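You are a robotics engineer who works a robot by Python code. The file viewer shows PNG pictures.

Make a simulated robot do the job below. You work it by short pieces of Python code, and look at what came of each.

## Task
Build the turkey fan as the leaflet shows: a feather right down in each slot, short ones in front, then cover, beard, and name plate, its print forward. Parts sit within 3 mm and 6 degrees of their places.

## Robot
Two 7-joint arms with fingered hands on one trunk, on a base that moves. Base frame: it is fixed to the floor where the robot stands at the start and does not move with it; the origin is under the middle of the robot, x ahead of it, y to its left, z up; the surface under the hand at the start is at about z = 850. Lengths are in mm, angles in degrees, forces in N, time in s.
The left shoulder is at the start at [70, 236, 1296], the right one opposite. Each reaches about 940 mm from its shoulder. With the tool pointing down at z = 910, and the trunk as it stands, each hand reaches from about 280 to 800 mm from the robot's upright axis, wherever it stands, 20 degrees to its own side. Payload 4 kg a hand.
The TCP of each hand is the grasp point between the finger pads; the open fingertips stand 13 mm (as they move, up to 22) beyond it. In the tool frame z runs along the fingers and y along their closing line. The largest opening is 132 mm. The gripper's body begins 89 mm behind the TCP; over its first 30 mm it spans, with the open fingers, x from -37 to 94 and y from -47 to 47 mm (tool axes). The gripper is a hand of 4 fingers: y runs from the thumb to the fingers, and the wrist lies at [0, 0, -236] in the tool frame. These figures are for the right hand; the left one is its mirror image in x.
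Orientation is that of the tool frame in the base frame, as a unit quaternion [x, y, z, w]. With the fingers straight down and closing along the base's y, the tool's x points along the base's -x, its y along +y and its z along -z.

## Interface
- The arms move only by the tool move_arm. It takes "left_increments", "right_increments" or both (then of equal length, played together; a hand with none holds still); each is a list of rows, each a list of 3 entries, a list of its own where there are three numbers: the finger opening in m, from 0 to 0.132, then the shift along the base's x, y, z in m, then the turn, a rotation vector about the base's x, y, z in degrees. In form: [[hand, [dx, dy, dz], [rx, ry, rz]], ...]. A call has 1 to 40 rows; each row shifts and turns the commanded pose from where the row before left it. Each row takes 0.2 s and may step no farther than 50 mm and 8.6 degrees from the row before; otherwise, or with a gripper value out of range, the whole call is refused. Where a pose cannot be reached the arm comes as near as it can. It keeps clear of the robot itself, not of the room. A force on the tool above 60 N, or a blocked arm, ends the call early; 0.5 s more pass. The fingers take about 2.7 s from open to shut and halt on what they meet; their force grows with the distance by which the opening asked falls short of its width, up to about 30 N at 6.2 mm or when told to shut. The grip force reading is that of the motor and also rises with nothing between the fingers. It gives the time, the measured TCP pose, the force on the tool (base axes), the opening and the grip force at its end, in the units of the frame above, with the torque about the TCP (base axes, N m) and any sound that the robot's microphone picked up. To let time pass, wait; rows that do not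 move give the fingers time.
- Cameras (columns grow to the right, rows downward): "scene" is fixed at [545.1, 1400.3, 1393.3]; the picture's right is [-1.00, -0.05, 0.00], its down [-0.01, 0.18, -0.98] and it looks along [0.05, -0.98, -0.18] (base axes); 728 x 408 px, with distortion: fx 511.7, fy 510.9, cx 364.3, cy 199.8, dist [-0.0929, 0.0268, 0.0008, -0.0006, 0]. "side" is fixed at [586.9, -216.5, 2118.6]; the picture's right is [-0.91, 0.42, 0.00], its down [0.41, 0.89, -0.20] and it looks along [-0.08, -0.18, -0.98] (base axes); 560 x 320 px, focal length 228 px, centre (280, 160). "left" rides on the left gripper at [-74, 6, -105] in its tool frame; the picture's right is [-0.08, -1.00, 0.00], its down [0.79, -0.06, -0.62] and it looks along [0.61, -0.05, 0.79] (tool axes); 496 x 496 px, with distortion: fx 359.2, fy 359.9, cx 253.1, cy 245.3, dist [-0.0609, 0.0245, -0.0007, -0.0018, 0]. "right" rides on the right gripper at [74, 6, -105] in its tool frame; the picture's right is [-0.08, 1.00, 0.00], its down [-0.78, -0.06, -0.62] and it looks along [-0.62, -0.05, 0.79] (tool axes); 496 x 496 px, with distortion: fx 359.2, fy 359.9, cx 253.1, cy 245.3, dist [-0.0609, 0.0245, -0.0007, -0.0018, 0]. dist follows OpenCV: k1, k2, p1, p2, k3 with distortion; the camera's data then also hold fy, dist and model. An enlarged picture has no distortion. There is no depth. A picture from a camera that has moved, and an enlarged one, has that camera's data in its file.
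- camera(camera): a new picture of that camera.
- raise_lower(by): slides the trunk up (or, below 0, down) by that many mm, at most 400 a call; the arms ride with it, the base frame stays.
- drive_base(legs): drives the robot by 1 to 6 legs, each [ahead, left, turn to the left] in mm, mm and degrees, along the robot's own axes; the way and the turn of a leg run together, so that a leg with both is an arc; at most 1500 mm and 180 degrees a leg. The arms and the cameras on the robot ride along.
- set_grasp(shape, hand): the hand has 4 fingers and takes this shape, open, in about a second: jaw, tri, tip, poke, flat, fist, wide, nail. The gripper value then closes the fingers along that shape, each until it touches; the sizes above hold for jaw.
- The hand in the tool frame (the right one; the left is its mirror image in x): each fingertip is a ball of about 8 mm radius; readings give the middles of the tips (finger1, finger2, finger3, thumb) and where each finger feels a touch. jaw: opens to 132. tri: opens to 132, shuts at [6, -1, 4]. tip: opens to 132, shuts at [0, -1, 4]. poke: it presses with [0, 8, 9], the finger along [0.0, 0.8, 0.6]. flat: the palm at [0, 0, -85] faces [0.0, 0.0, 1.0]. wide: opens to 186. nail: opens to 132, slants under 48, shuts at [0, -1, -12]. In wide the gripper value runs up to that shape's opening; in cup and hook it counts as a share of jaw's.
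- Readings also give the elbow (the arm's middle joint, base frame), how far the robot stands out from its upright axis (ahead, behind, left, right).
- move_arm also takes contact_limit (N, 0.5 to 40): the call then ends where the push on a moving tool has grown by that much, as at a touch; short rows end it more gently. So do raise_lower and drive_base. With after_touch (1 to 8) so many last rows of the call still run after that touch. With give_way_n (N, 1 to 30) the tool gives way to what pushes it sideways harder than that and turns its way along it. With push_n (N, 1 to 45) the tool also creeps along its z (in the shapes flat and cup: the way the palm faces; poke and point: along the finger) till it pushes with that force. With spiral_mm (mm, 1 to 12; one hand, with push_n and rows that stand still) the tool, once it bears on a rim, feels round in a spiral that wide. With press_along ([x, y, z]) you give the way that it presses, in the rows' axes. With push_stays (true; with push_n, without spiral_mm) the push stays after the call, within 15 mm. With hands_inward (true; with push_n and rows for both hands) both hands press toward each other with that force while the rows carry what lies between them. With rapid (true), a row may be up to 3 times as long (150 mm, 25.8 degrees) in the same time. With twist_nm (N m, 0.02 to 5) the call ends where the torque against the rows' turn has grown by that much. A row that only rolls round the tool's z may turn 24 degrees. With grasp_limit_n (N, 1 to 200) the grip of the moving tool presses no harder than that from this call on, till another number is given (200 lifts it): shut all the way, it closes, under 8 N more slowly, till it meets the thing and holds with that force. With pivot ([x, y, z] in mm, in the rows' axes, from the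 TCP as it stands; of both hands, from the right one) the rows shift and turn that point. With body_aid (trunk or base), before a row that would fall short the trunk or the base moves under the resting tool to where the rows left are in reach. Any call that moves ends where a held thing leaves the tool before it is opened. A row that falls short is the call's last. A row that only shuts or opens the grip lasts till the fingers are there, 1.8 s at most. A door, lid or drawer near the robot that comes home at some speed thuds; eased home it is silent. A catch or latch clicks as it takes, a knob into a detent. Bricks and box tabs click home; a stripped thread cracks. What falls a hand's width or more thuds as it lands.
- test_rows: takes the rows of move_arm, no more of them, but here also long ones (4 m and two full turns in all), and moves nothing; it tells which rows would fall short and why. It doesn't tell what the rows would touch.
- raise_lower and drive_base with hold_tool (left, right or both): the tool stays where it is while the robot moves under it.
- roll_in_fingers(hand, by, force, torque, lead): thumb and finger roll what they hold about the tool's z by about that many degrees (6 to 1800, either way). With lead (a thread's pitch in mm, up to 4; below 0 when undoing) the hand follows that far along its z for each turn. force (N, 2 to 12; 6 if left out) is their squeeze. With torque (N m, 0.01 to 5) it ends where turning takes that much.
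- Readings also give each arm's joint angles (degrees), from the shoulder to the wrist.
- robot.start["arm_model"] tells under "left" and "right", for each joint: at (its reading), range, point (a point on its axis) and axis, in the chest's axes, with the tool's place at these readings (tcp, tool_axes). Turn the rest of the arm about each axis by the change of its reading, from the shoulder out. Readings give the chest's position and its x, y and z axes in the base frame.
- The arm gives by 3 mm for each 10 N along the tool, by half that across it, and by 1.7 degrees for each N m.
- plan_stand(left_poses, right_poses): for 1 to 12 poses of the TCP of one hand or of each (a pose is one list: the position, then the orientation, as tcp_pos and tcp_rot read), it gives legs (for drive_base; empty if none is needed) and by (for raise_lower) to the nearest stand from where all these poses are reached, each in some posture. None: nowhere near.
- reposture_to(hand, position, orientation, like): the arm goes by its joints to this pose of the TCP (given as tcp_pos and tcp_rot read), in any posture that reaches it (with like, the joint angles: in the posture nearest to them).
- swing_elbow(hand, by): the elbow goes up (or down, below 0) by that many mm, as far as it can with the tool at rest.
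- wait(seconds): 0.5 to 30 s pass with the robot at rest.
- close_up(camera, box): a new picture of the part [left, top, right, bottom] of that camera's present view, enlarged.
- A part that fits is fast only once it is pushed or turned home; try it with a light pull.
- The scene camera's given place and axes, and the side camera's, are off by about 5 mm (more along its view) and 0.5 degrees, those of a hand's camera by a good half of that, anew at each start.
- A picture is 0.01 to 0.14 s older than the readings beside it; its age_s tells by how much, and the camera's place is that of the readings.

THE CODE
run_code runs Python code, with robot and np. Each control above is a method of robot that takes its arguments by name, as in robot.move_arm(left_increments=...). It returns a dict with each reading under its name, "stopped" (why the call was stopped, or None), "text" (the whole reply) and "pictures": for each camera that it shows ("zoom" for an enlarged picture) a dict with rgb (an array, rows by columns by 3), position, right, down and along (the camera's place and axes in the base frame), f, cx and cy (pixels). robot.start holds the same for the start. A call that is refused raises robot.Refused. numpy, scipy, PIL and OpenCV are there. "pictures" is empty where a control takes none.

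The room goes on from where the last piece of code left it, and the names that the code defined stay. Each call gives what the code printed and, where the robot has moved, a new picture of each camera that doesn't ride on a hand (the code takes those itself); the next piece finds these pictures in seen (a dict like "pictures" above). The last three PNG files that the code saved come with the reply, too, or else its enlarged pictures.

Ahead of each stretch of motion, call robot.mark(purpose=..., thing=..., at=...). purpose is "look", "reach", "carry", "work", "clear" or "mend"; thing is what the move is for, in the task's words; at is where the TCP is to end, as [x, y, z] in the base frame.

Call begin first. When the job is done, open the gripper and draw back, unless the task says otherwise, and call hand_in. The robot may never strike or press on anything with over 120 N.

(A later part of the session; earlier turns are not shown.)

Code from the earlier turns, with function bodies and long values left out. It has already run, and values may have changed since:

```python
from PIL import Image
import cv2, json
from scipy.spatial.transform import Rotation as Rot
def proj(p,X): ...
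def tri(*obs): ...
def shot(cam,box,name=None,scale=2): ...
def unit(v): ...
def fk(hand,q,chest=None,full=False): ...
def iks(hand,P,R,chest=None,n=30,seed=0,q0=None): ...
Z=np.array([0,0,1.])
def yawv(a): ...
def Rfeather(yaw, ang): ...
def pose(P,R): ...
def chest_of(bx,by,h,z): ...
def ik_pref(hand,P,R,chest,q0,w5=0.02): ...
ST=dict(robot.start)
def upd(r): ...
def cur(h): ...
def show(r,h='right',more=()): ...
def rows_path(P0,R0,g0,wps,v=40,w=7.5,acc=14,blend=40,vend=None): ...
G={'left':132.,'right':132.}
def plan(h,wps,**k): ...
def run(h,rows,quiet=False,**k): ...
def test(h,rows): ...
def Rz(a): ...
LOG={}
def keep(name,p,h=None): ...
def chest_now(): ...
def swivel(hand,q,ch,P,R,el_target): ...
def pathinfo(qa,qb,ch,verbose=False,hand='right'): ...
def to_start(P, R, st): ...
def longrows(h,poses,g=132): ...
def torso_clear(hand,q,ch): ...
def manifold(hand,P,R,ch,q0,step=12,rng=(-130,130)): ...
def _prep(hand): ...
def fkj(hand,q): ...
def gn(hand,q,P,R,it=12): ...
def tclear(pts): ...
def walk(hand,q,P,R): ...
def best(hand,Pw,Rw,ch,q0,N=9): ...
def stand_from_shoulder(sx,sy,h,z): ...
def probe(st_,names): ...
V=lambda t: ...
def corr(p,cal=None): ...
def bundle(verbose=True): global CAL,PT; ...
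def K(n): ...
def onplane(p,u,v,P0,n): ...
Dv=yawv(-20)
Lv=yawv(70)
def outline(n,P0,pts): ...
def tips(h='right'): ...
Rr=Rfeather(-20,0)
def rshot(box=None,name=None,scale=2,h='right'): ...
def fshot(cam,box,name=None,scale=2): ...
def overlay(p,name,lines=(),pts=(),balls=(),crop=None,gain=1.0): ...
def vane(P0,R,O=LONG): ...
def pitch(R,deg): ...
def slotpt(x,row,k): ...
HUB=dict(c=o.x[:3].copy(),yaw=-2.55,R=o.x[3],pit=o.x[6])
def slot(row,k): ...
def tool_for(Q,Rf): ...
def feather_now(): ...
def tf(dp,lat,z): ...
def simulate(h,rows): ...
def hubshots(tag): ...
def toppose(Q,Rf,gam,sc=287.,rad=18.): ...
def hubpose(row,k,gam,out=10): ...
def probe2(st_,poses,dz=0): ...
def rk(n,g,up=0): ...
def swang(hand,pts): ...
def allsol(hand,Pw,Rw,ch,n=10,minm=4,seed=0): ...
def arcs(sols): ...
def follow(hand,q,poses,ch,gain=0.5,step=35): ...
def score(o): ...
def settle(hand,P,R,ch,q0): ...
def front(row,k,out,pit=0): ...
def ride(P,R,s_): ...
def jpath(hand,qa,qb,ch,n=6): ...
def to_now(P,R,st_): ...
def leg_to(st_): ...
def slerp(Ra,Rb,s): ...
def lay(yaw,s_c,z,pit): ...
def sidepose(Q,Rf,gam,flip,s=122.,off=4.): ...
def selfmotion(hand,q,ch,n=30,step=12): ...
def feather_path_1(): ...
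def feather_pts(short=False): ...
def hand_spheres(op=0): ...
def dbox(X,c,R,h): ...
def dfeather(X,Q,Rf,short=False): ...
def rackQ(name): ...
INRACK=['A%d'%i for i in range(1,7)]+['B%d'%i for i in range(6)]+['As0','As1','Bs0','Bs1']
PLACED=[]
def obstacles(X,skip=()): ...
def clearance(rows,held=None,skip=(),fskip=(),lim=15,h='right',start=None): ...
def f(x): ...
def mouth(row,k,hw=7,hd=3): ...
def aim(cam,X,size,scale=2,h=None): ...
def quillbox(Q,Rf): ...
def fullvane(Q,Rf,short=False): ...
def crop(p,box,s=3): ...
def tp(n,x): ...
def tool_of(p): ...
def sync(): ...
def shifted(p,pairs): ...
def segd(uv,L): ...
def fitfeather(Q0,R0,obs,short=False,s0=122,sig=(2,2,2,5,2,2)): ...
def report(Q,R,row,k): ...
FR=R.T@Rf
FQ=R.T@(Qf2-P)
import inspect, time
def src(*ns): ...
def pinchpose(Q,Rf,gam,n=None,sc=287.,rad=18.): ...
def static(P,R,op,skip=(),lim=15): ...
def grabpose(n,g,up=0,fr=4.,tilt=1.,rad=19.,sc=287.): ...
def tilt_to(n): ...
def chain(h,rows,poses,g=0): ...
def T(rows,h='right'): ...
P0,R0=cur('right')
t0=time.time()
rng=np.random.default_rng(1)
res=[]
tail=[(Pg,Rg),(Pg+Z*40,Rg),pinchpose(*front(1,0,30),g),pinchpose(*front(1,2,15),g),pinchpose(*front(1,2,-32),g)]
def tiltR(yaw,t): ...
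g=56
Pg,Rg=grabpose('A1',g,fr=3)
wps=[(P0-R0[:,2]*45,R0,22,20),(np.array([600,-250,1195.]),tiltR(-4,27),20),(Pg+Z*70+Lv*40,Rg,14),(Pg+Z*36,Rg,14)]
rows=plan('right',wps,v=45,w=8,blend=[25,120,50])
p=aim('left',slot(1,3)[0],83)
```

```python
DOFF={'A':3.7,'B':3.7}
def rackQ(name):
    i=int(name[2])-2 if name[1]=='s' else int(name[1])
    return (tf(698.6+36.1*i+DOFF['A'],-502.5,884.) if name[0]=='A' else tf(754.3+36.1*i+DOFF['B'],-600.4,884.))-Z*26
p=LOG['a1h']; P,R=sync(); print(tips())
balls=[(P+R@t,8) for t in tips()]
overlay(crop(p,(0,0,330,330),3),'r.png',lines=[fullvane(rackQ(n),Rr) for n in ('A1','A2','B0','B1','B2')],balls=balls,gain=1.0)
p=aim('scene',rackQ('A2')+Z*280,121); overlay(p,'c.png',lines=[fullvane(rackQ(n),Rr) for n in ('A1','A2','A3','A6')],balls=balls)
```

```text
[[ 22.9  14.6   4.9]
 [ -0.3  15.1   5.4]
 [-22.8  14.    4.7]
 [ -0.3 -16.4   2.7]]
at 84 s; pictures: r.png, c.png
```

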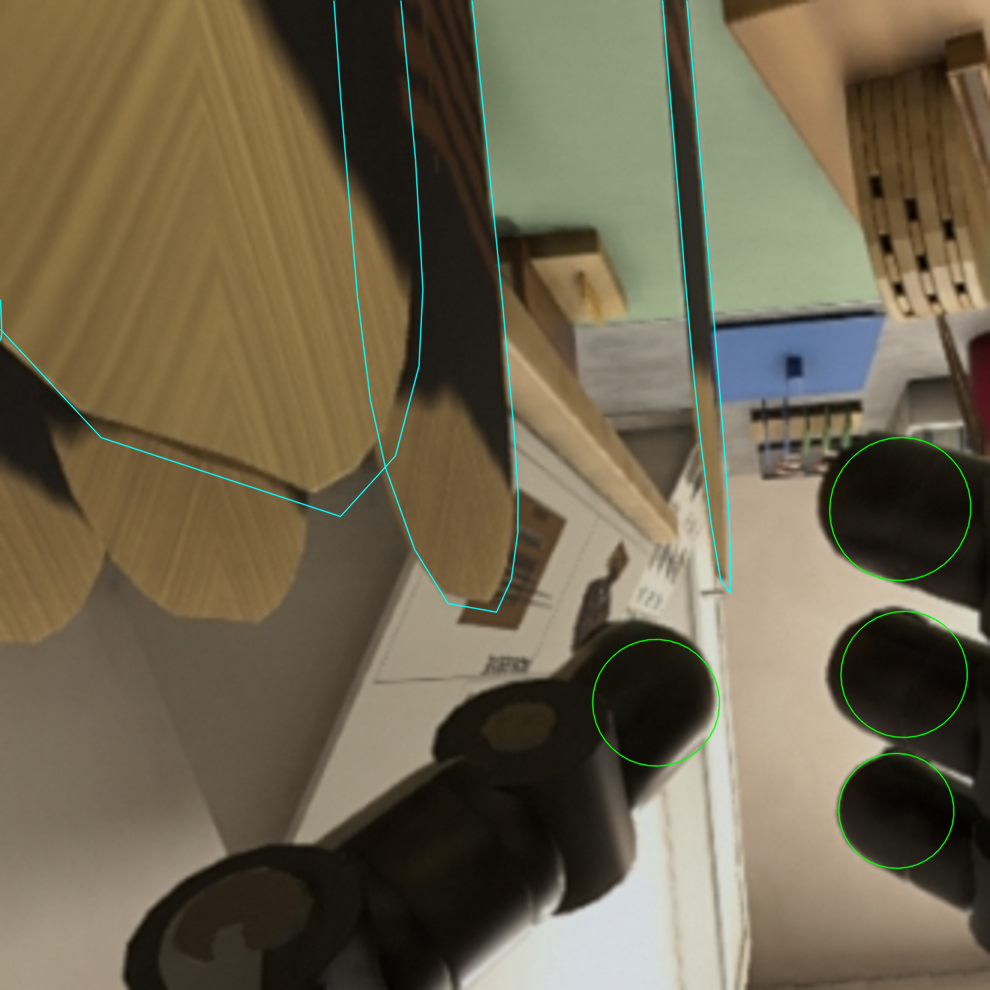

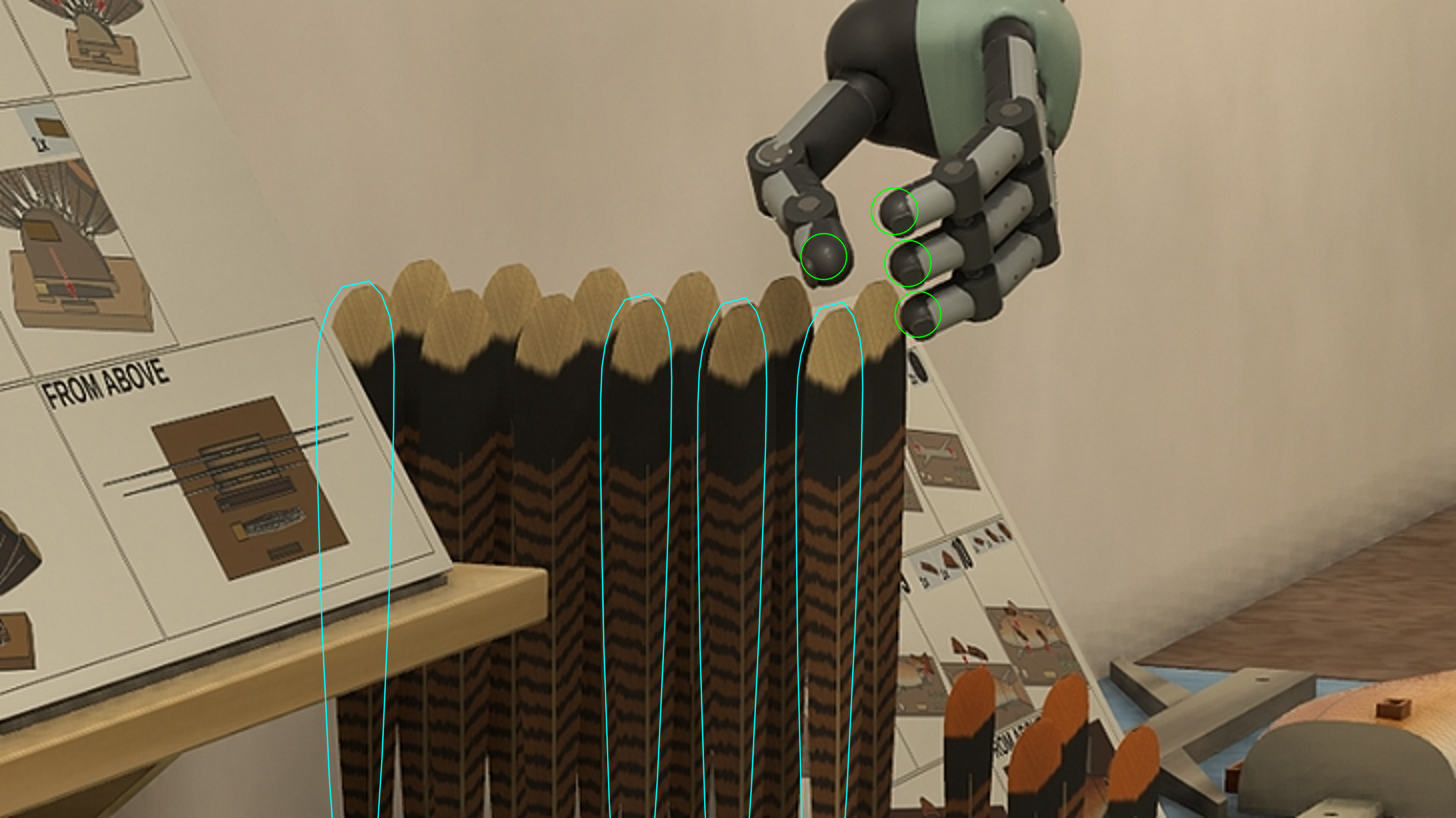

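```python
def grab(n,g,fr=3.5,dz=-1.5,op=14):
    global FQ,FR
    P,R=sync(); Pg,Rg=grabpose(n,g,fr=fr,up=dz); h=P[2]-Pg[2]
    rows=plan('right',[(Pg+Z*(h-8),Rg,op,14),(Pg,Rg,op,14)],v=14,w=4,acc=8,blend=4)
    print(clearance(rows,lim=4)); robot.mark(purpose='reach',thing='feather '+n,at=[float(x) for x in Pg])
    r=run('right',rows+[[0,[0,0,0],[0,0,0]]]*1,grasp_limit_n=8)
    return r
r=grab('A1',56); print(tips())
p=rshot(); P,R=sync(); overlay(crop(p,(0,0,330,330),2),'r.png',lines=[fullvane(rackQ(n),Rr) for n in ('A1','A2')],balls=[(P+R@t,8) for t in tips()])
```

```text
{('hand', 'A1'): (1.7, 2), ('hand', 'A2'): (1.9, 4)}
stop: None | t 86.0 | P [ 509.6 -742.7 1156.6] x [-0.194, -0.525, -0.829] z [0.257, 0.788, -0.559] | F [0.8, 0.0, 0.0] T [-0.01, 0.01, -0.01] | w 0.9 g 7.7 | q [66.9, 111.6, -111.5, 62.3, -21.7, 80.7, -54.1]
   > right_touch: [[22.6, 0.2, 4.9], [0.7, 0.2, 4.9], [-23.7, 0.8, 5.1], [0.6, -1.6, 2.6]]
   > right joints allow a turn about the tool's z of: [280.0, -190.0]
[[ 23.3   6.    4.9]
 [  0.9   6.7   5.5]
 [-23.5   7.1   4.8]
 [ -0.2  -9.3   3.6]]
at 86 s; pictures: scene, side, r.png
```

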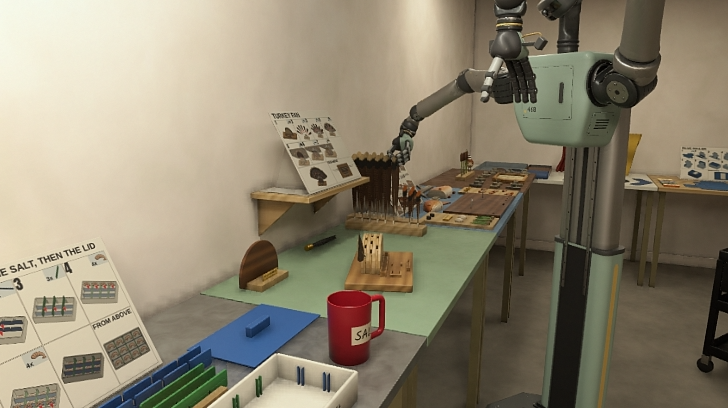

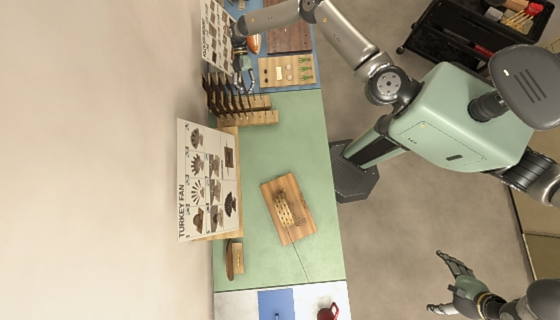

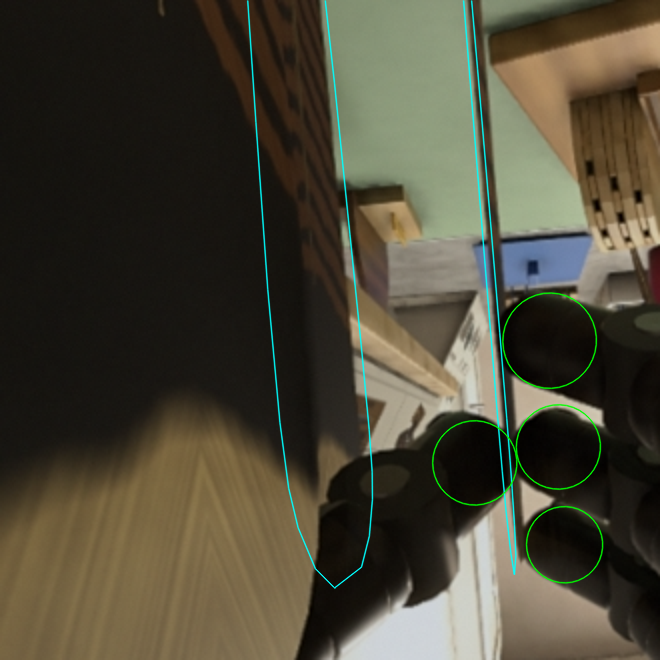

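```python
def take(n):
    global FQ,FR
    P,R=sync(); Q=rackQ(n)-Z*1.5; C=P+R@[0,-0.8,4.5]; dd=(C-Q)@Dv; Rf=pitch(Rr,-np.degrees(dd/((C-Q)@Z)))
    FQ=R.T@(Q-P); FR=R.T@Rf
    if n in INRACK: INRACK.remove(n)
    return Q,Rf
Q,Rf=take('A1'); print(FQ,FR.round(3),(feather_now()[0]+feather_now()[1][:,0]*300-cur('right')[0]))
def radial(ang,r,lean,dx=0):
    Ra=Rfeather(HUB['yaw'],ang); return HUB['c']+Ra[:,0]*r+Ra[:,2]*dx,Rfeather(HUB['yaw'],lean)
P,R=cur('right')
wps=[(P+Z*42,R,0,18),(P+Z*62+Lv*110-Dv*20,R,0),(*tool_for(*radial(-25,125,30)),0),(*tool_for(*radial(15,108,42)),0),(*tool_for(*front(1,2,16)),0,25)]
rows=plan('right',wps,v=42,w=7,acc=10,blend=[10,80,60,30])
print(clearance(rows,held=(FQ,FR,False),lim=22)); print(T(chain('right',rows,[tool_for(*front(1,2,-32))])))
print([w[0].round(0) for w in wps])
```

```text
[237.89  -8.86 183.98] [[-0.83  0.56 -0.01]
 [ 0.03  0.02 -1.  ]
 [-0.56 -0.83 -0.03]] [ 7.31 18.18 -0.22]
{('hand', 'A2'): (6.9, 1), ('hand', 'B0'): (11.6, 1), ('hand', 'B1'): (19.0, 1), ('feather', 'table'): (9.9, 1), ('feather', 'rackA'): (-14.2, 1), ('feather', 'hub'): (14.0, 25)}
27 rows: every row is in reach
[array([ 512., -742., 1199.]), array([ 531., -632., 1219.]), array([ 611., -103., 1277.]), array([ 617.,   31., 1235.]), array([ 619.,   80., 1195.])]
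at 86 s; pictures: scene, side
```

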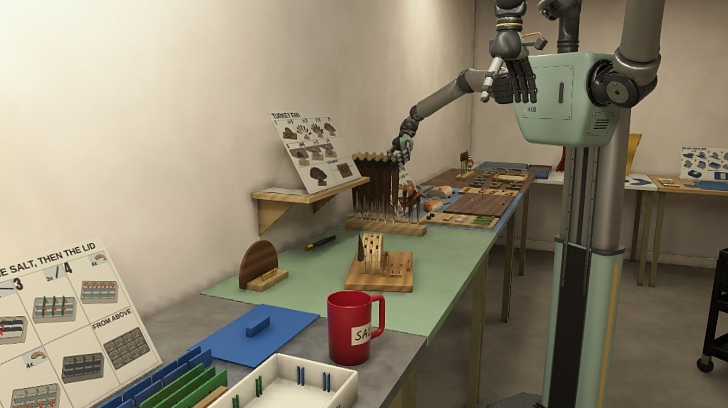

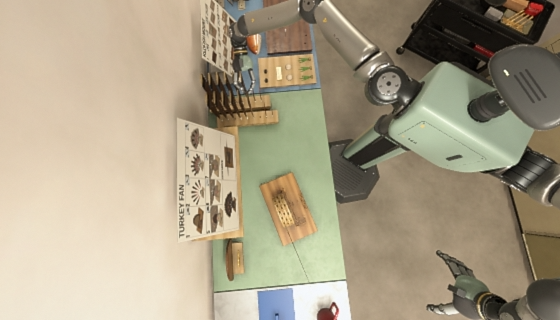

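```python
robot.mark(purpose='carry',thing='long feather 2',at=[float(x) for x in tool_for(*front(1,2,-30))[0]])
rows=plan('right',[(P+Z*42,R,0,16)],v=16,acc=8); run('right',rows); sync(); print(tips())
Q,Rf=feather_now()
p=aim('scene',Q+Z*150,260,scale=1); overlay(p,'c.png',lines=[fullvane(Q,Rf)]+quillbox(Q,Rf),crop=(200,0,520,408))
p=aim('scene',Q+Z*20,121,scale=1); overlay(p,'c2.png',lines=[fullvane(Q,Rf)]+quillbox(Q,Rf),crop=(200,0,520,408))
p=rshot(); overlay(crop(p,(100,0,400,330),2),'r.png',lines=[fullvane(Q,Rf)])
```

```text
stop: None | t 87.4 | P [ 510.8 -741.8 1198.9] x [-0.194, -0.525, -0.829] z [0.257, 0.788, -0.559] | F [0.3, 0.3, -0.9] T [0.02, 0.04, -0.03] | w 0.9 g 7.8 | q [59.2, 115.0, -102.0, 65.7, -22.7, 81.7, -52.1]
   > right_touch: [[22.2, -1.2, 4.9], [-0.6, 0.0, 4.2], [-23.7, 0.5, 4.7], [0.0, -1.4, 3.1]]
   > right joints allow a turn about the tool's z of: [280.0, -210.0]
[[ 23.3   6.    4.9]
 [  0.9   6.7   5.5]
 [-22.6   7.    4.2]
 [ -0.2  -9.3   3.6]]
at 87 s; pictures: scene, side, c.png, c2.png, r.png
```

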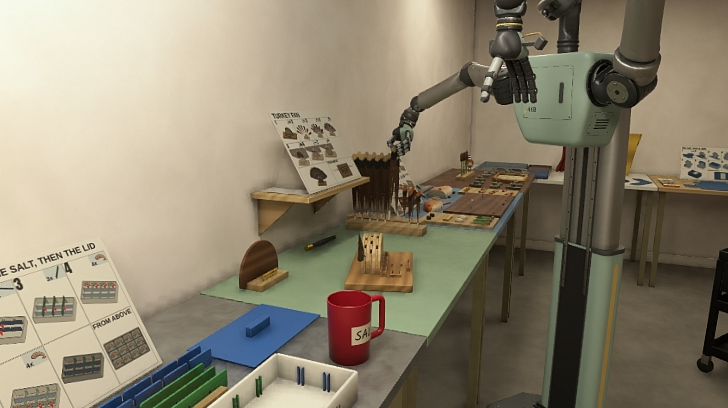

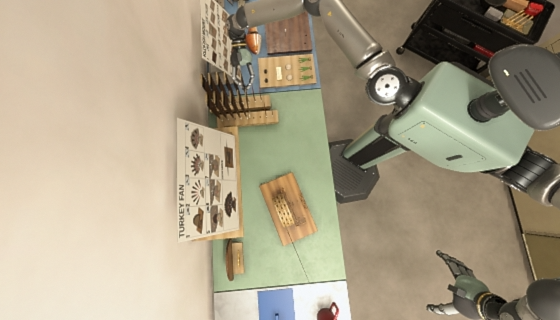

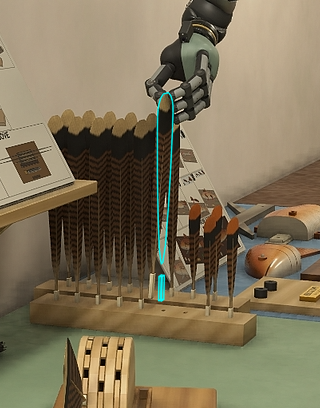

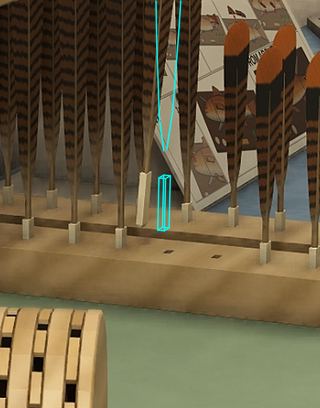

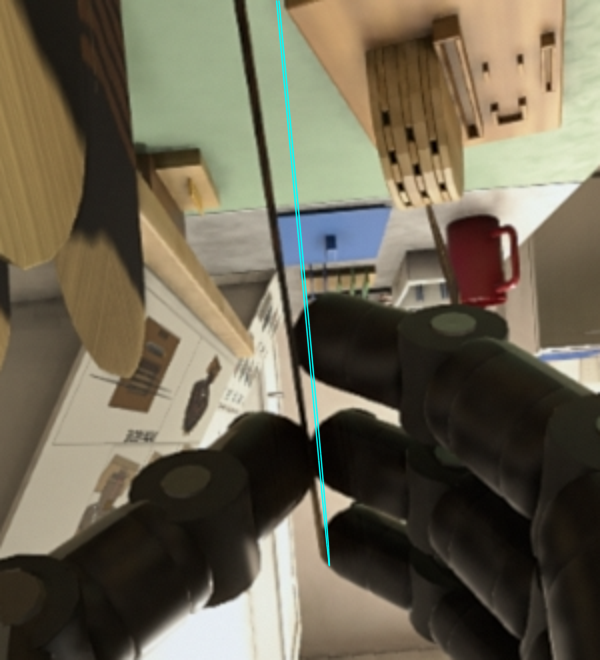

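```python
def setfeather(Q,Rf):
    global FQ,FR
    P,R=sync(); FQ=R.T@(Q-P); FR=R.T@Rf
def swing(deg):   # quill toward the wall
    global FQ,FR
    C=np.array([0,-0.8,4.5]); Rw=Rot.from_rotvec(FR[:,1]*deg,degrees=True).as_matrix(); FQ=C+Rw@(FQ-C); FR=Rw@FR
q0=feather_now()[0]; swing(3.4); print((feather_now()[0]-q0)@Dv)
P,R=cur('right')
wps=[(P+Z*22+Lv*110-Dv*25,R,0),(*tool_for(*radial(-25,128,30)),0),(*tool_for(*radial(15,110,42)),0),(*tool_for(*front(1,2,17)),0,25)]
rows=plan('right',wps,v=40,w=7,acc=9,blend=[80,60,30])
print(clearance(rows,held=(FQ,FR,False),lim=22)); t=T(chain('right',rows,[tool_for(*front(1,2,-32))])); print(t)
if 'every' in t:
    run('right',rows); sync(); Q,Rf=feather_now(); report(Q,Rf,1,2)
    M_=slot(1,2)[0]
    for cam,sz,nm in [('left',83,'l.png'),('scene',121,'c.png')]:
        p=aim(cam,M_,sz); LOG['h_'+cam]=p
        u,v=proj(corr(p),M_)[0]; box=(int(u-150),int(v-150),int(u+150),int(v+150)) if cam=='scene' else (int(u-250),int(v-250),int(u+350),int(v+250))
        LOG['h_'+cam]=crop(p,box,2 if cam=='scene' else 1); overlay(LOG['h_'+cam],nm,lines=[mouth(1,2)]+quillbox(Q,Rf)[:1])
```

```text
17.648729833422415
{('feather', 'rackA'): (15.7, 1), ('feather', 'A2'): (18.2, 1), ('feather', 'hub'): (15.2, 25)}
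27 rows: every row is in reach
stop: None | t 93.1 | P [ 618.3   87.1 1197.5] x [-0.102, -0.973, -0.206] z [-0.05, 0.212, -0.976] | F [-0.5, -0.4, 0.3] T [-0.03, -0.01, 0.03] | w 0.8 g 7.7 | q [101.0, -5.9, -129.9, 27.2, -65.5, 48.7, -11.5]
   > right_touch: [[22.8, -1.2, 3.9], [-0.1, 0.1, 4.1], [-23.2, 0.6, 4.3], [0.1, -1.8, 4.5]]
   > right joints allow a turn about the tool's z of: [190.0, -190.0]
  quill in slot frame: out 21.6 right -3.0 back 0.5 | roll -0.1, about y 0.31, about z -0.04
at 93 s; pictures: scene, side, l.png, c.png
```

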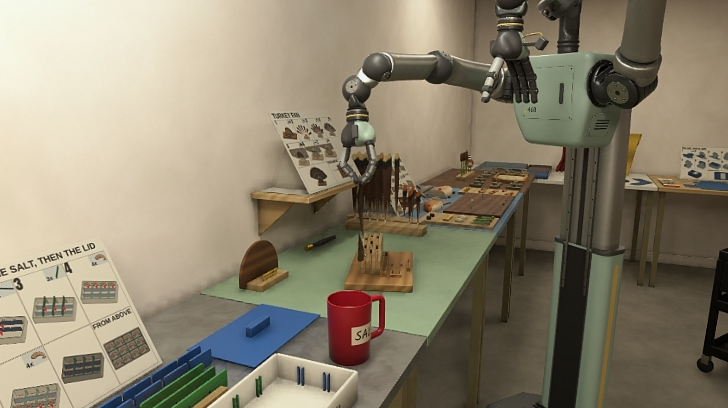

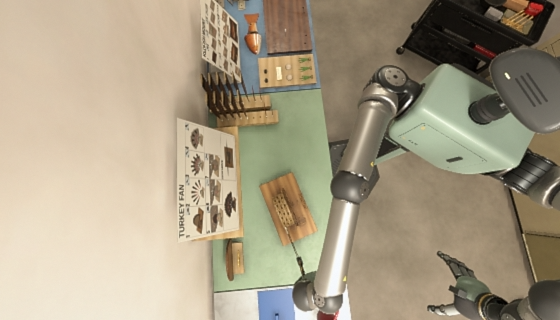

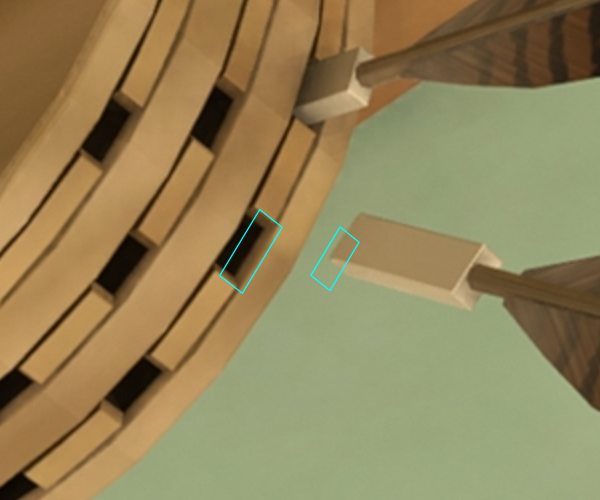

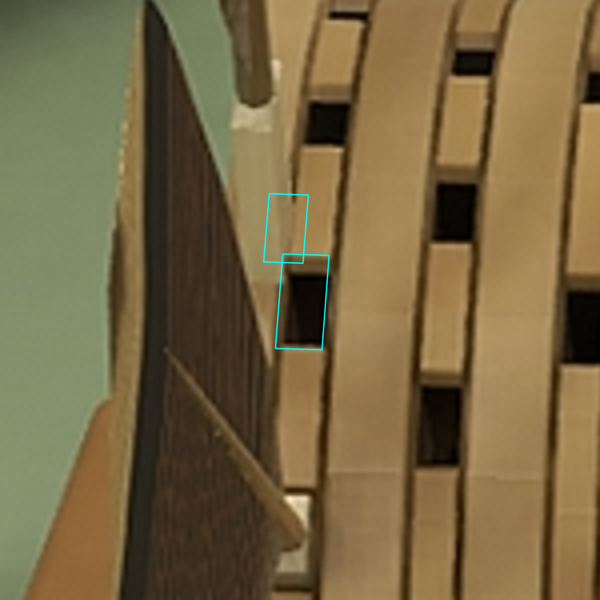

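```python
qL=shifted(LOG['h_left'],[(M_,(242,245))]); qC=shifted(LOG['h_scene'],[(M_,(306,303))])
obs=[('pt',qL,(484,245),[40,-5,-2.5]),('pt',qL,(453,292),[40,5,-2.5]),('pt',qL,(501,262),[40,-5,2.5]),('pt',qL,(470,309),[40,5,2.5]),('pt',qL,(360,214),[2,-5,-2.5]),('pt',qL,(333,259),[2,5,-2.5]),
     ('pt',qC,(233,128),[40,-5,2.5]),('pt',qC,(272,131),[40,-5,-2.5]),('pt',qC,(280,62),[40,5,-2.5]),('pt',qC,(284,283),[2,-5,-2.5])]
Q2,R2=fitfeather(Q,Rf,obs,s0=297,sig=(2,2,1,3,3,3)); report(Q2,R2,1,2)
def ov(q,name,lines):
    a=q['rgb'].copy()
    for Ln in lines: cv2.polylines(a,[np.round(proj(q,Ln)*16).astype(np.int32)],False,(0,255,255),1,cv2.LINE_AA,4)
    if name: Image.fromarray(a).save(name)
    return a
def side(*ims,name='m.png'):
    H=max(i.shape[0] for i in ims); a=np.zeros((H,sum(i.shape[1] for i in ims),3),np.uint8); x=0
    for i in ims: a[:i.shape[0],x:x+i.shape[1]]=i; x+=i.shape[1]
    Image.fromarray(a).save(name)
L_=[mouth(1,2),mouth(1,1),mouth(2,1.5)]+quillbox(Q2,R2)
side(ov(qL,None,L_),ov(qC,None,L_))
```

```text
shift left [-8.6 -5.9] = 1.9 mm [[0.0, 0.0]]
  shift scene [4.2 1.7] = 0.6 mm [[0.0, 0.0]]
  fit [ 1.56 -1.26 -0.73 -1.64  0.61  0.52] res [-0.4 -1.  -0.6  0.3  0.7 -1.2  0.6  0.1 -1.2 -1.6 -2.9 -0.4 -1.3 -1.  -0.9 -1.2 -0.9 -1.1 -0.3  0.5]
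  quill in slot frame: out 23.2 right -6.9 back 3.0 | roll -1.8, about y 0.93, about z 0.48
at 93 s; pictures: m.png
```

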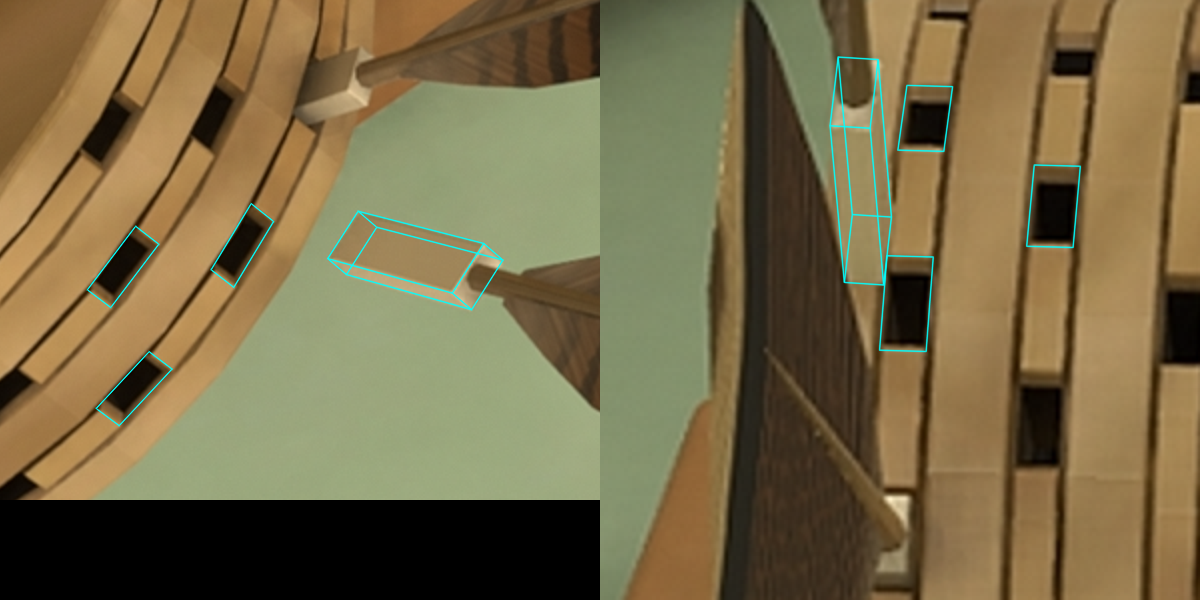

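```python
setfeather(Q2,R2)
SH={'left':np.array([-8.6,-5.9])/LOG['h_left']['f'],'scene':np.array([4.2,1.7])/LOG['h_scene']['f']}
def shq(p):
    q=corr(p); d=SH.get(p['cam'],np.zeros(2))*p['f']; q['cx']+=d[0]; q['cy']+=d[1]; return q
def look(row,k,cams=('left','scene'),name='m.png',ctr=12,W=460):
    sync(); Q,Rf=feather_now(); M_,R_=slot(row,k); ims=[]; V={}
    for cam in cams:
        X=M_+R_[:,0]*ctr; p=aim(cam,X,{'left':83,'right':120,'scene':121,'side':94}[cam],scale=1); u,v=proj(shq(p),X)[0]
        mmpp=np.linalg.norm(X-p['position'])/p['f']; s=max(1,int(round(mmpp*W/75))); hw=W//(2*s); u=int(u); v=int(v)
        V[cam]=shq(crop(p,(u-hw,v-hw,u+hw,v+hw),s)); ims.append(ov(V[cam],None,[mouth(row,k)]+quillbox(Q,Rf)[:2]))
    side(*ims,name=name); report(Q,Rf,row,k); print('  x offsets',np.cumsum([0]+[i.shape[1] for i in ims]), 'px/mm',[round(V[c]['f']/np.linalg.norm(M_-V[c]['position']),1) for c in cams]); return V
rows=plan('right',[(*tool_for(*front(1,2,5)),0,8)],v=8,w=2,acc=6); print(T(rows))
run('right',rows); VW=look(1,2)
```

```text
4 rows: every row is in reach
stop: None | t 95.2 | P [ 620.2   65.5 1187.3] x [-0.101, -0.975, -0.199] z [-0.085, 0.208, -0.974] | F [-0.2, -0.3, 0.3] T [0.03, 0.01, 0.02] | w 0.4 g 7.6 | q [100.8, -2.5, -127.9, 30.2, -66.8, 47.6, -13.6]
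   > right_touch: [[23.0, -1.5, 3.9], [0.2, 0.2, 3.6], [-23.5, 0.5, 3.8], [0.4, -2.8, 4.3]]
   > right joints allow a turn about the tool's z of: [190.0, -180.0]
  quill in slot frame: out 1.6 right 4.5 back 0.5 | roll -0.0, about y -0.22, about z -0.03
  x offsets [  0 460 916] px/mm [np.float64(5.6), np.float64(5.8)]
at 95 s; pictures: scene, side, m.png
```

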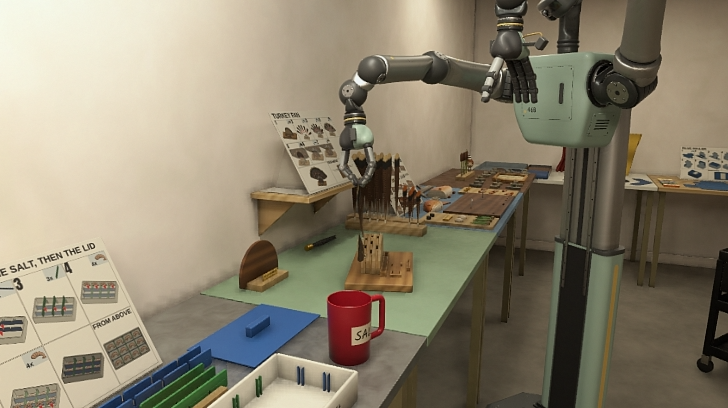

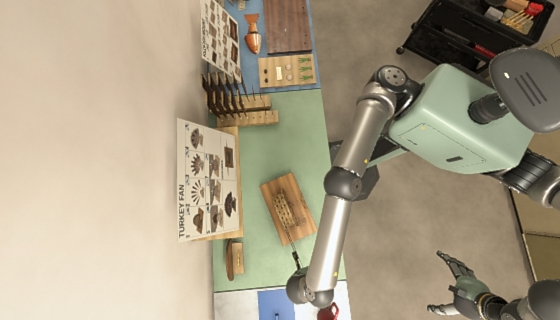

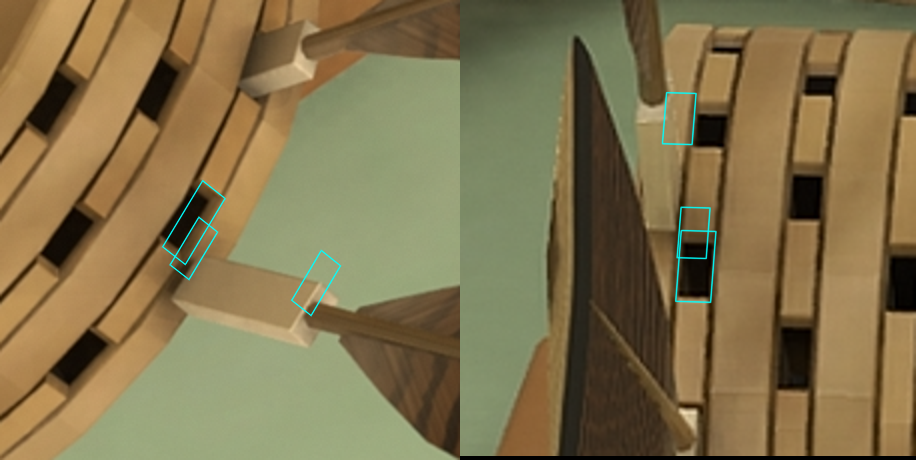

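```python
V2=look(1,2,W=640); Q,Rf=feather_now()
p=aim('side',slot(1,2)[0],94); u,v=proj(corr(p),slot(1,2)[0])[0]; q=corr(crop(p,(int(u-110),int(v-110),int(u+110),int(v+110)),3)); ov(q,'s.png',[mouth(1,2),mouth(1,1)]+quillbox(Q,Rf)[:2]); V2['side']=q
```

```text
quill in slot frame: out 1.6 right 4.5 back 0.5 | roll -0.0, about y -0.22, about z -0.03
  x offsets [   0  636 1276] px/mm [np.float64(8.4), np.float64(7.7)]
at 95 s; pictures: m.png, s.png
```

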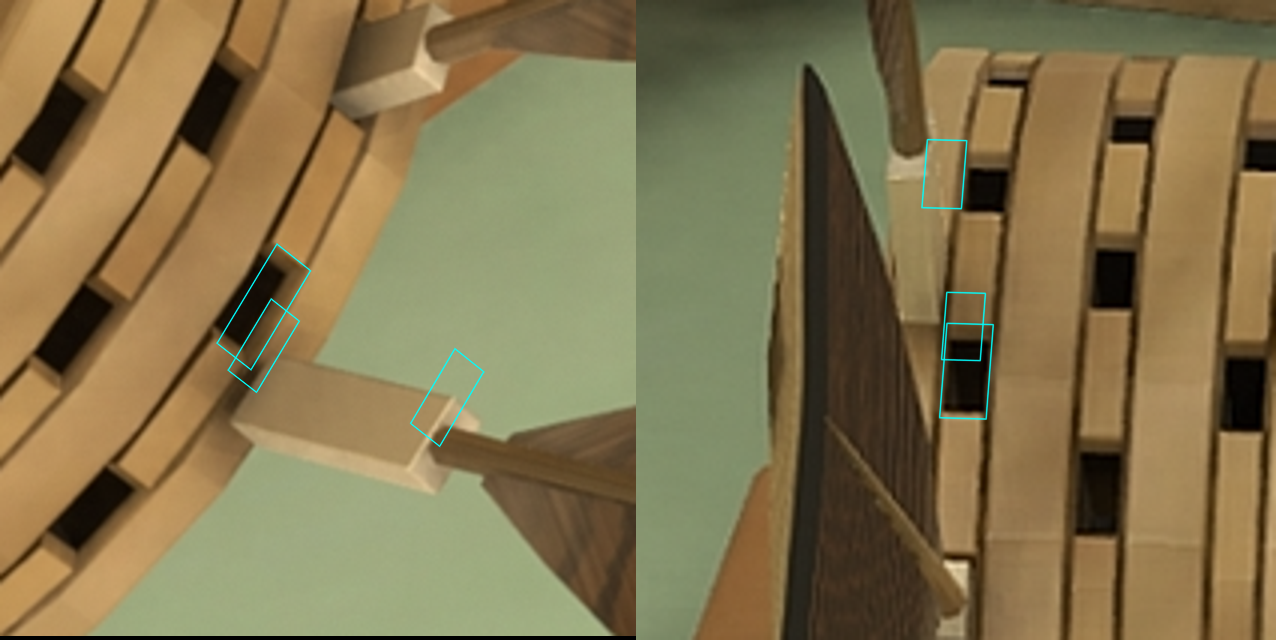

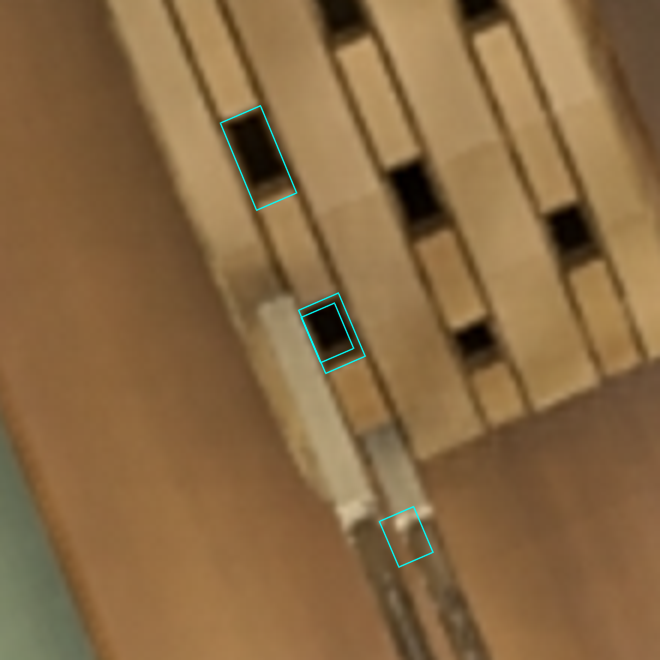

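```python
qL,qC,qS=V2['left'],V2['scene'],V2['side']
obs=[('pt',qL,(452,398),[40,-5,-2.5]),('pt',qL,(406,467),[40,5,-2.5]),('pt',qL,(480,420),[40,-5,2.5]),('pt',qL,(434,493),[40,5,2.5]),('pt',qL,(275,355),[2,-5,-2.5]),('pt',qL,(232,421),[2,5,-2.5]),
     ('pt',qC,(253,180),[40,-5,2.5]),('pt',qC,(291,180),[40,-5,-2.5]),('pt',qC,(303,323),[2,-5,-2.5]),('pt',qS,(354,503),[40,5,0],.7),('pt',qS,(276,299),[2,5,0],.7)]
Q3,R3=fitfeather(Q,Rf,obs,s0=297,sig=(2,2,1,3,3,3)); report(Q3,R3,1,2)
print(rows); print(ST['right_tcp_pos'])
```

```text
fit [-1.15  0.37 -0.82 -3.53  1.13 -0.85] res [ 1.2  0.1  0.9  1.1  1.2  1.2  0.9  0.8 -0.4 -0.4 -1.3  0.5  0.2  0.   0.7  1.3  1.4  3.1  1.1 -0.7 -0.1 -0.8]
  quill in slot frame: out 0.5 right 9.5 back 5.4 | roll -3.5, about y 0.91, about z -0.89
[[0.0, [0.00032573383473118156, -0.002750815555434528, -0.0017230025345218109], [-0.06942124797354898, 0.33669674456830273, 0.11143426982166227]], [0.0, [0.0006075473076801927, -0.00513072455616458, -0.0032136838097853795], [-0.12948207341412127, 0.6279949420543363, 0.20784328612754321]], [0.0, [0.0006075473076800791, -0.00513072455616458, -0.0032136838097851523], [-0.1294820734141211, 0.6279949420543359, 0.20784328612754294]], [0.0, [0.00032573383473118156, -0.0027508155554345137, -0.0017230025345218109], [-0.06942124797354896, 0.3366967445683023, 0.11143426982166225]]]
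[ 621.53   64.88 1188.  ]
at 95 s; pictures: none, as the robot has not moved
```

```python
setfeather(Q3,R3); M_,R_=slot(1,2)
robot.mark(purpose='carry',thing='long feather 2',at=[float(x) for x in tool_for(*front(1,2,-30))[0]])
P,R=cur('right'); Pt,Rt=tool_for(M_+R_@[5,0.5,0.5],R_@Rot.from_rotvec([-2,0.5,-0.4],degrees=True).as_matrix())
rows=plan('right',[(P+R_[:,0]*4.5,R,0,6),(Pt,Rt,0,6)],v=6,w=1.5,acc=5,blend=3); print(T(rows))
run('right',rows); time.sleep(1.0); VW=look(1,2,W=640)
```

```text
3 rows: every row is in reach
stop: None | t 96.1 | P [ 619.8   72.5 1185.5] x [-0.089, -0.975, -0.201] z [-0.117, 0.211, -0.97] | F [0.7, 0.7, 0.2] T [-0.03, -0.01, 0.0] | w 0.4 g 7.4 | q [99.9, -5.5, -134.8, 26.1, -62.8, 55.8, -11.8]
   > right_touch: [[23.2, -1.4, 3.9], [0.7, 0.2, 4.2], [-22.4, 1.0, 4.1], [0.8, -2.0, 3.9]]
   > right joints allow a turn about the tool's z of: [190.0, -180.0]
  quill in slot frame: out 4.4 right -0.2 back -0.1 | roll -1.9, about y 0.44, about z -0.48
  x offsets [   0  636 1276] px/mm [np.float64(8.4), np.float64(7.7)]
at 96 s; pictures: scene, side, m.png
```

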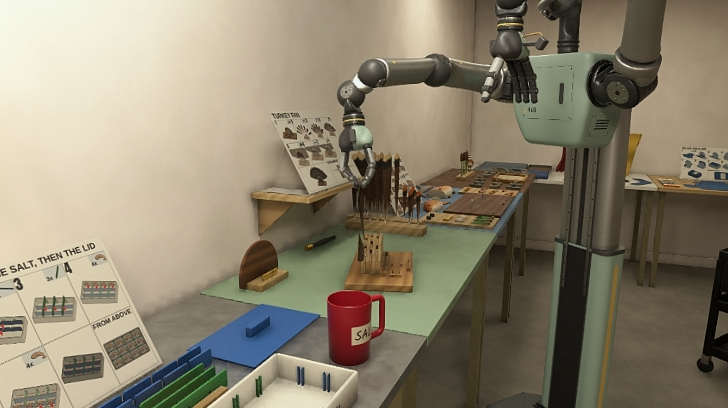

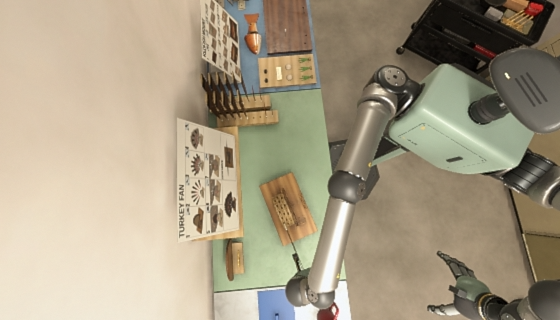

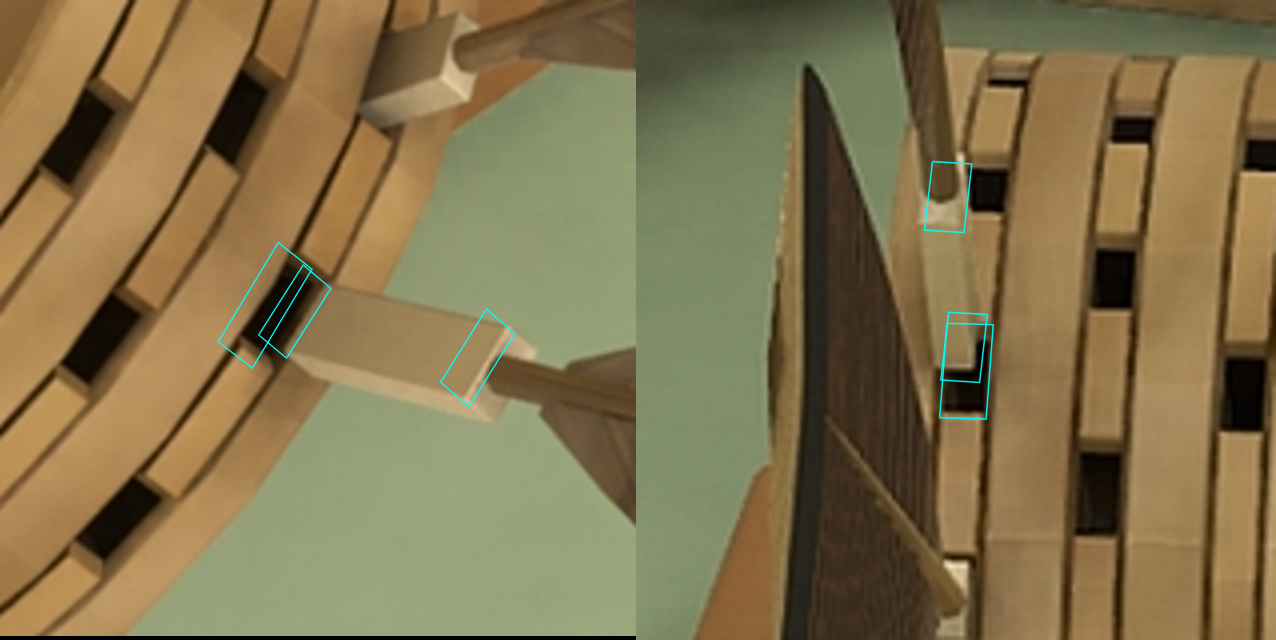

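```python
VW=look(1,2,W=640); print(cur('right')[0])
```

```text
quill in slot frame: out 4.4 right -0.2 back -0.1 | roll -1.9, about y 0.44, about z -0.48
  x offsets [   0  636 1276] px/mm [np.float64(8.4), np.float64(7.7)]
[ 619.42   72.95 1185.54]
at 96 s; pictures: m.png
```

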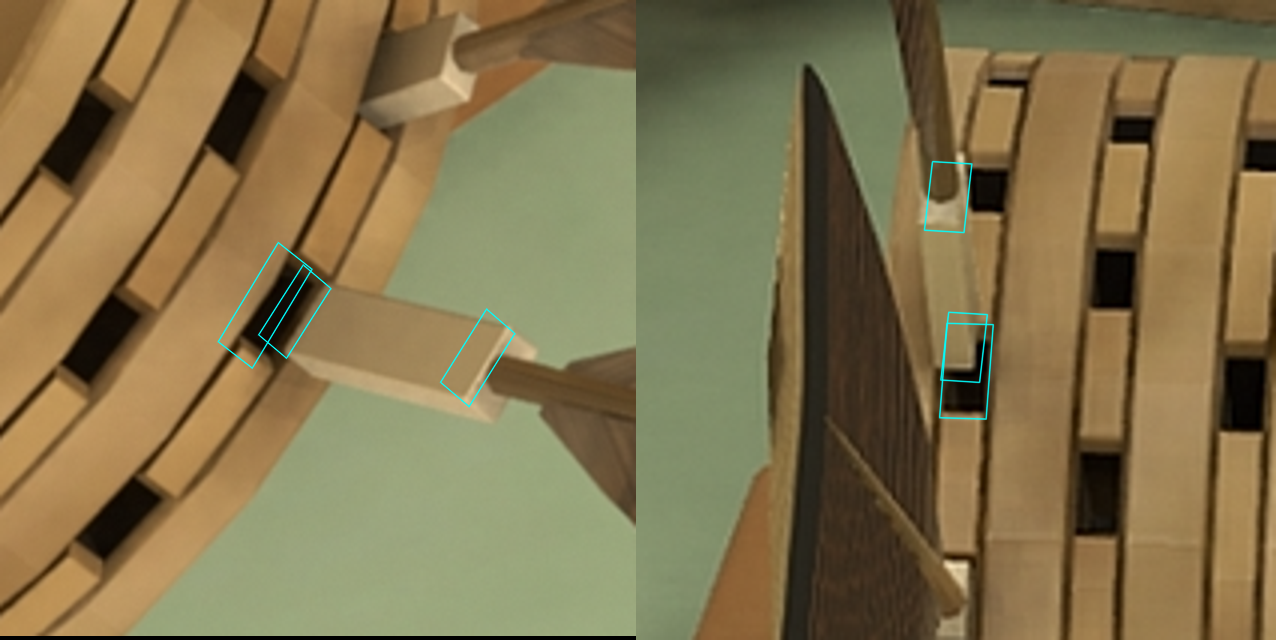

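```python
def offs(V,row,k,s=20,**d):
    Q,Rf=feather_now(); X=Q+Rf[:,0]*s; A=[];b=[]
    for cam,duv in d.items():
        q=V[cam]; mm=np.linalg.norm(X-q['position'])/q['f']; J=np.stack([proj(q,X+Rf[:,i])[0]-proj(q,X)[0] for i in range(3)],1); A.append(J*mm); b.append(np.array(duv)*mm)
    A=np.vstack(A+[np.diag([.15,.05,.05])]); b=np.r_[np.concatenate(b),0,0,0]; x=np.linalg.lstsq(A,b,rcond=None)[0]; print('  offset',x.round(1),'res',(A@x-b)[:-3].round(1))
    Qn=Q+Rf@x; Rn=Rf@Rot.from_rotvec([0,x[2]/297,-x[1]/297]).as_matrix(); setfeather(Qn,Rn); return report(Qn,Rn,row,k)
def insert(row,k,lim=2.5,end=-35,first=2.5):
    P,R=cur('right'); Q,Rf=feather_now(); M_,R_=slot(row,k); e=R_.T@(Q-M_); rows=[]; z0=[0,0,0]
    lat=-(R_[:,1]*e[1]+R_[:,2]*e[2]); n=max(1,int(np.ceil(max(np.linalg.norm(lat),e[0]-first)/4.5))); d=(lat-R_[:,0]*max(e[0]-first,0))/n
    rows+=[[0,[float(x) for x in d/1000],z0]]*n; L=min(e[0],first)-end; m=int(np.ceil(L/4.2))
    rows+=[[0,[float(x) for x in -R_[:,0]*L/m/1000],z0]]*m
    robot.mark(purpose='carry',thing='feather into its slot',at=[float(x) for x in P+lat-R_[:,0]*(e[0]+30)])
    r=run('right',rows,contact_limit=lim); sync(); report(*feather_now(),row,k); return r
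offs(VW,1,2,left=(23,17),scene=(-6,-11))
r=insert(1,2)
```

```text
offset [2.9 0.3 1.2] res [-0.4 -0.6 -0.6 -0.4]
  quill in slot frame: out 7.4 right 0.2 back 1.1 | roll -1.9, about y 0.67, about z -0.54
stop: stopped in row 11 (right hand): the force on the tool changed by as much as was asked; the commanded pose now lies on the row's line, as far along as the tool got | t 98.7 | P [ 616.4   49.9 1161.9] x [-0.089, -0.975, -0.206] z [-0.115, 0.215, -0.97] | F [0.5, 0.4, 1.2] T [-0.01, -0.05, 0.01] | w 0.3 g 8.4 | q [98.9, 2.3, -121.9, 35.6, -67.1, 41.5, -15.2]
   > right_touch: [[22.2, -1.9, 4.1], [-0.1, -0.1, 3.8], [-22.8, 2.0, 4.2], [-0.2, -2.7, 3.1]]
   > right joints allow a turn about the tool's z of: [200.0, -180.0]
   > stopped in row 11 (right hand): the force on the tool changed by as much as was asked; the commanded pose now lies on the row's line, as far along as the tool got
  quill in slot frame: out -24.4 right -0.3 back -0.5 | roll -1.9, about y 0.78, about z -0.52
at 99 s; pictures: scene, side
```

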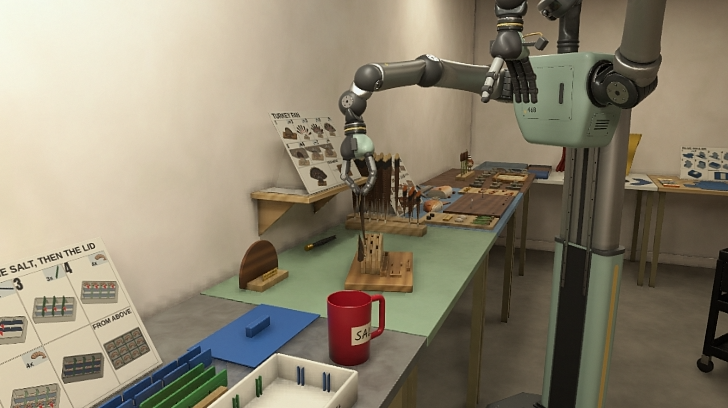

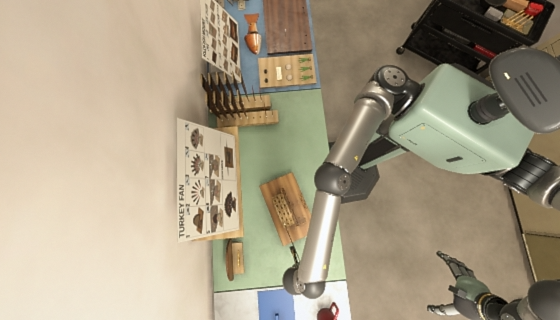

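```python
VW=look(1,2,W=500,ctr=5); print(tips())
```

```text
quill in slot frame: out -24.4 right -0.3 back -0.5 | roll -1.9, about y 0.78, about z -0.52
  x offsets [  0 500 998] px/mm [np.float64(5.6), np.float64(5.8)]
[[ 22.8   6.1   4.3]
 [  0.    6.4   4.9]
 [-22.3   6.6   4.7]
 [ -0.2  -9.3   3.6]]
at 99 s; pictures: m.png
```

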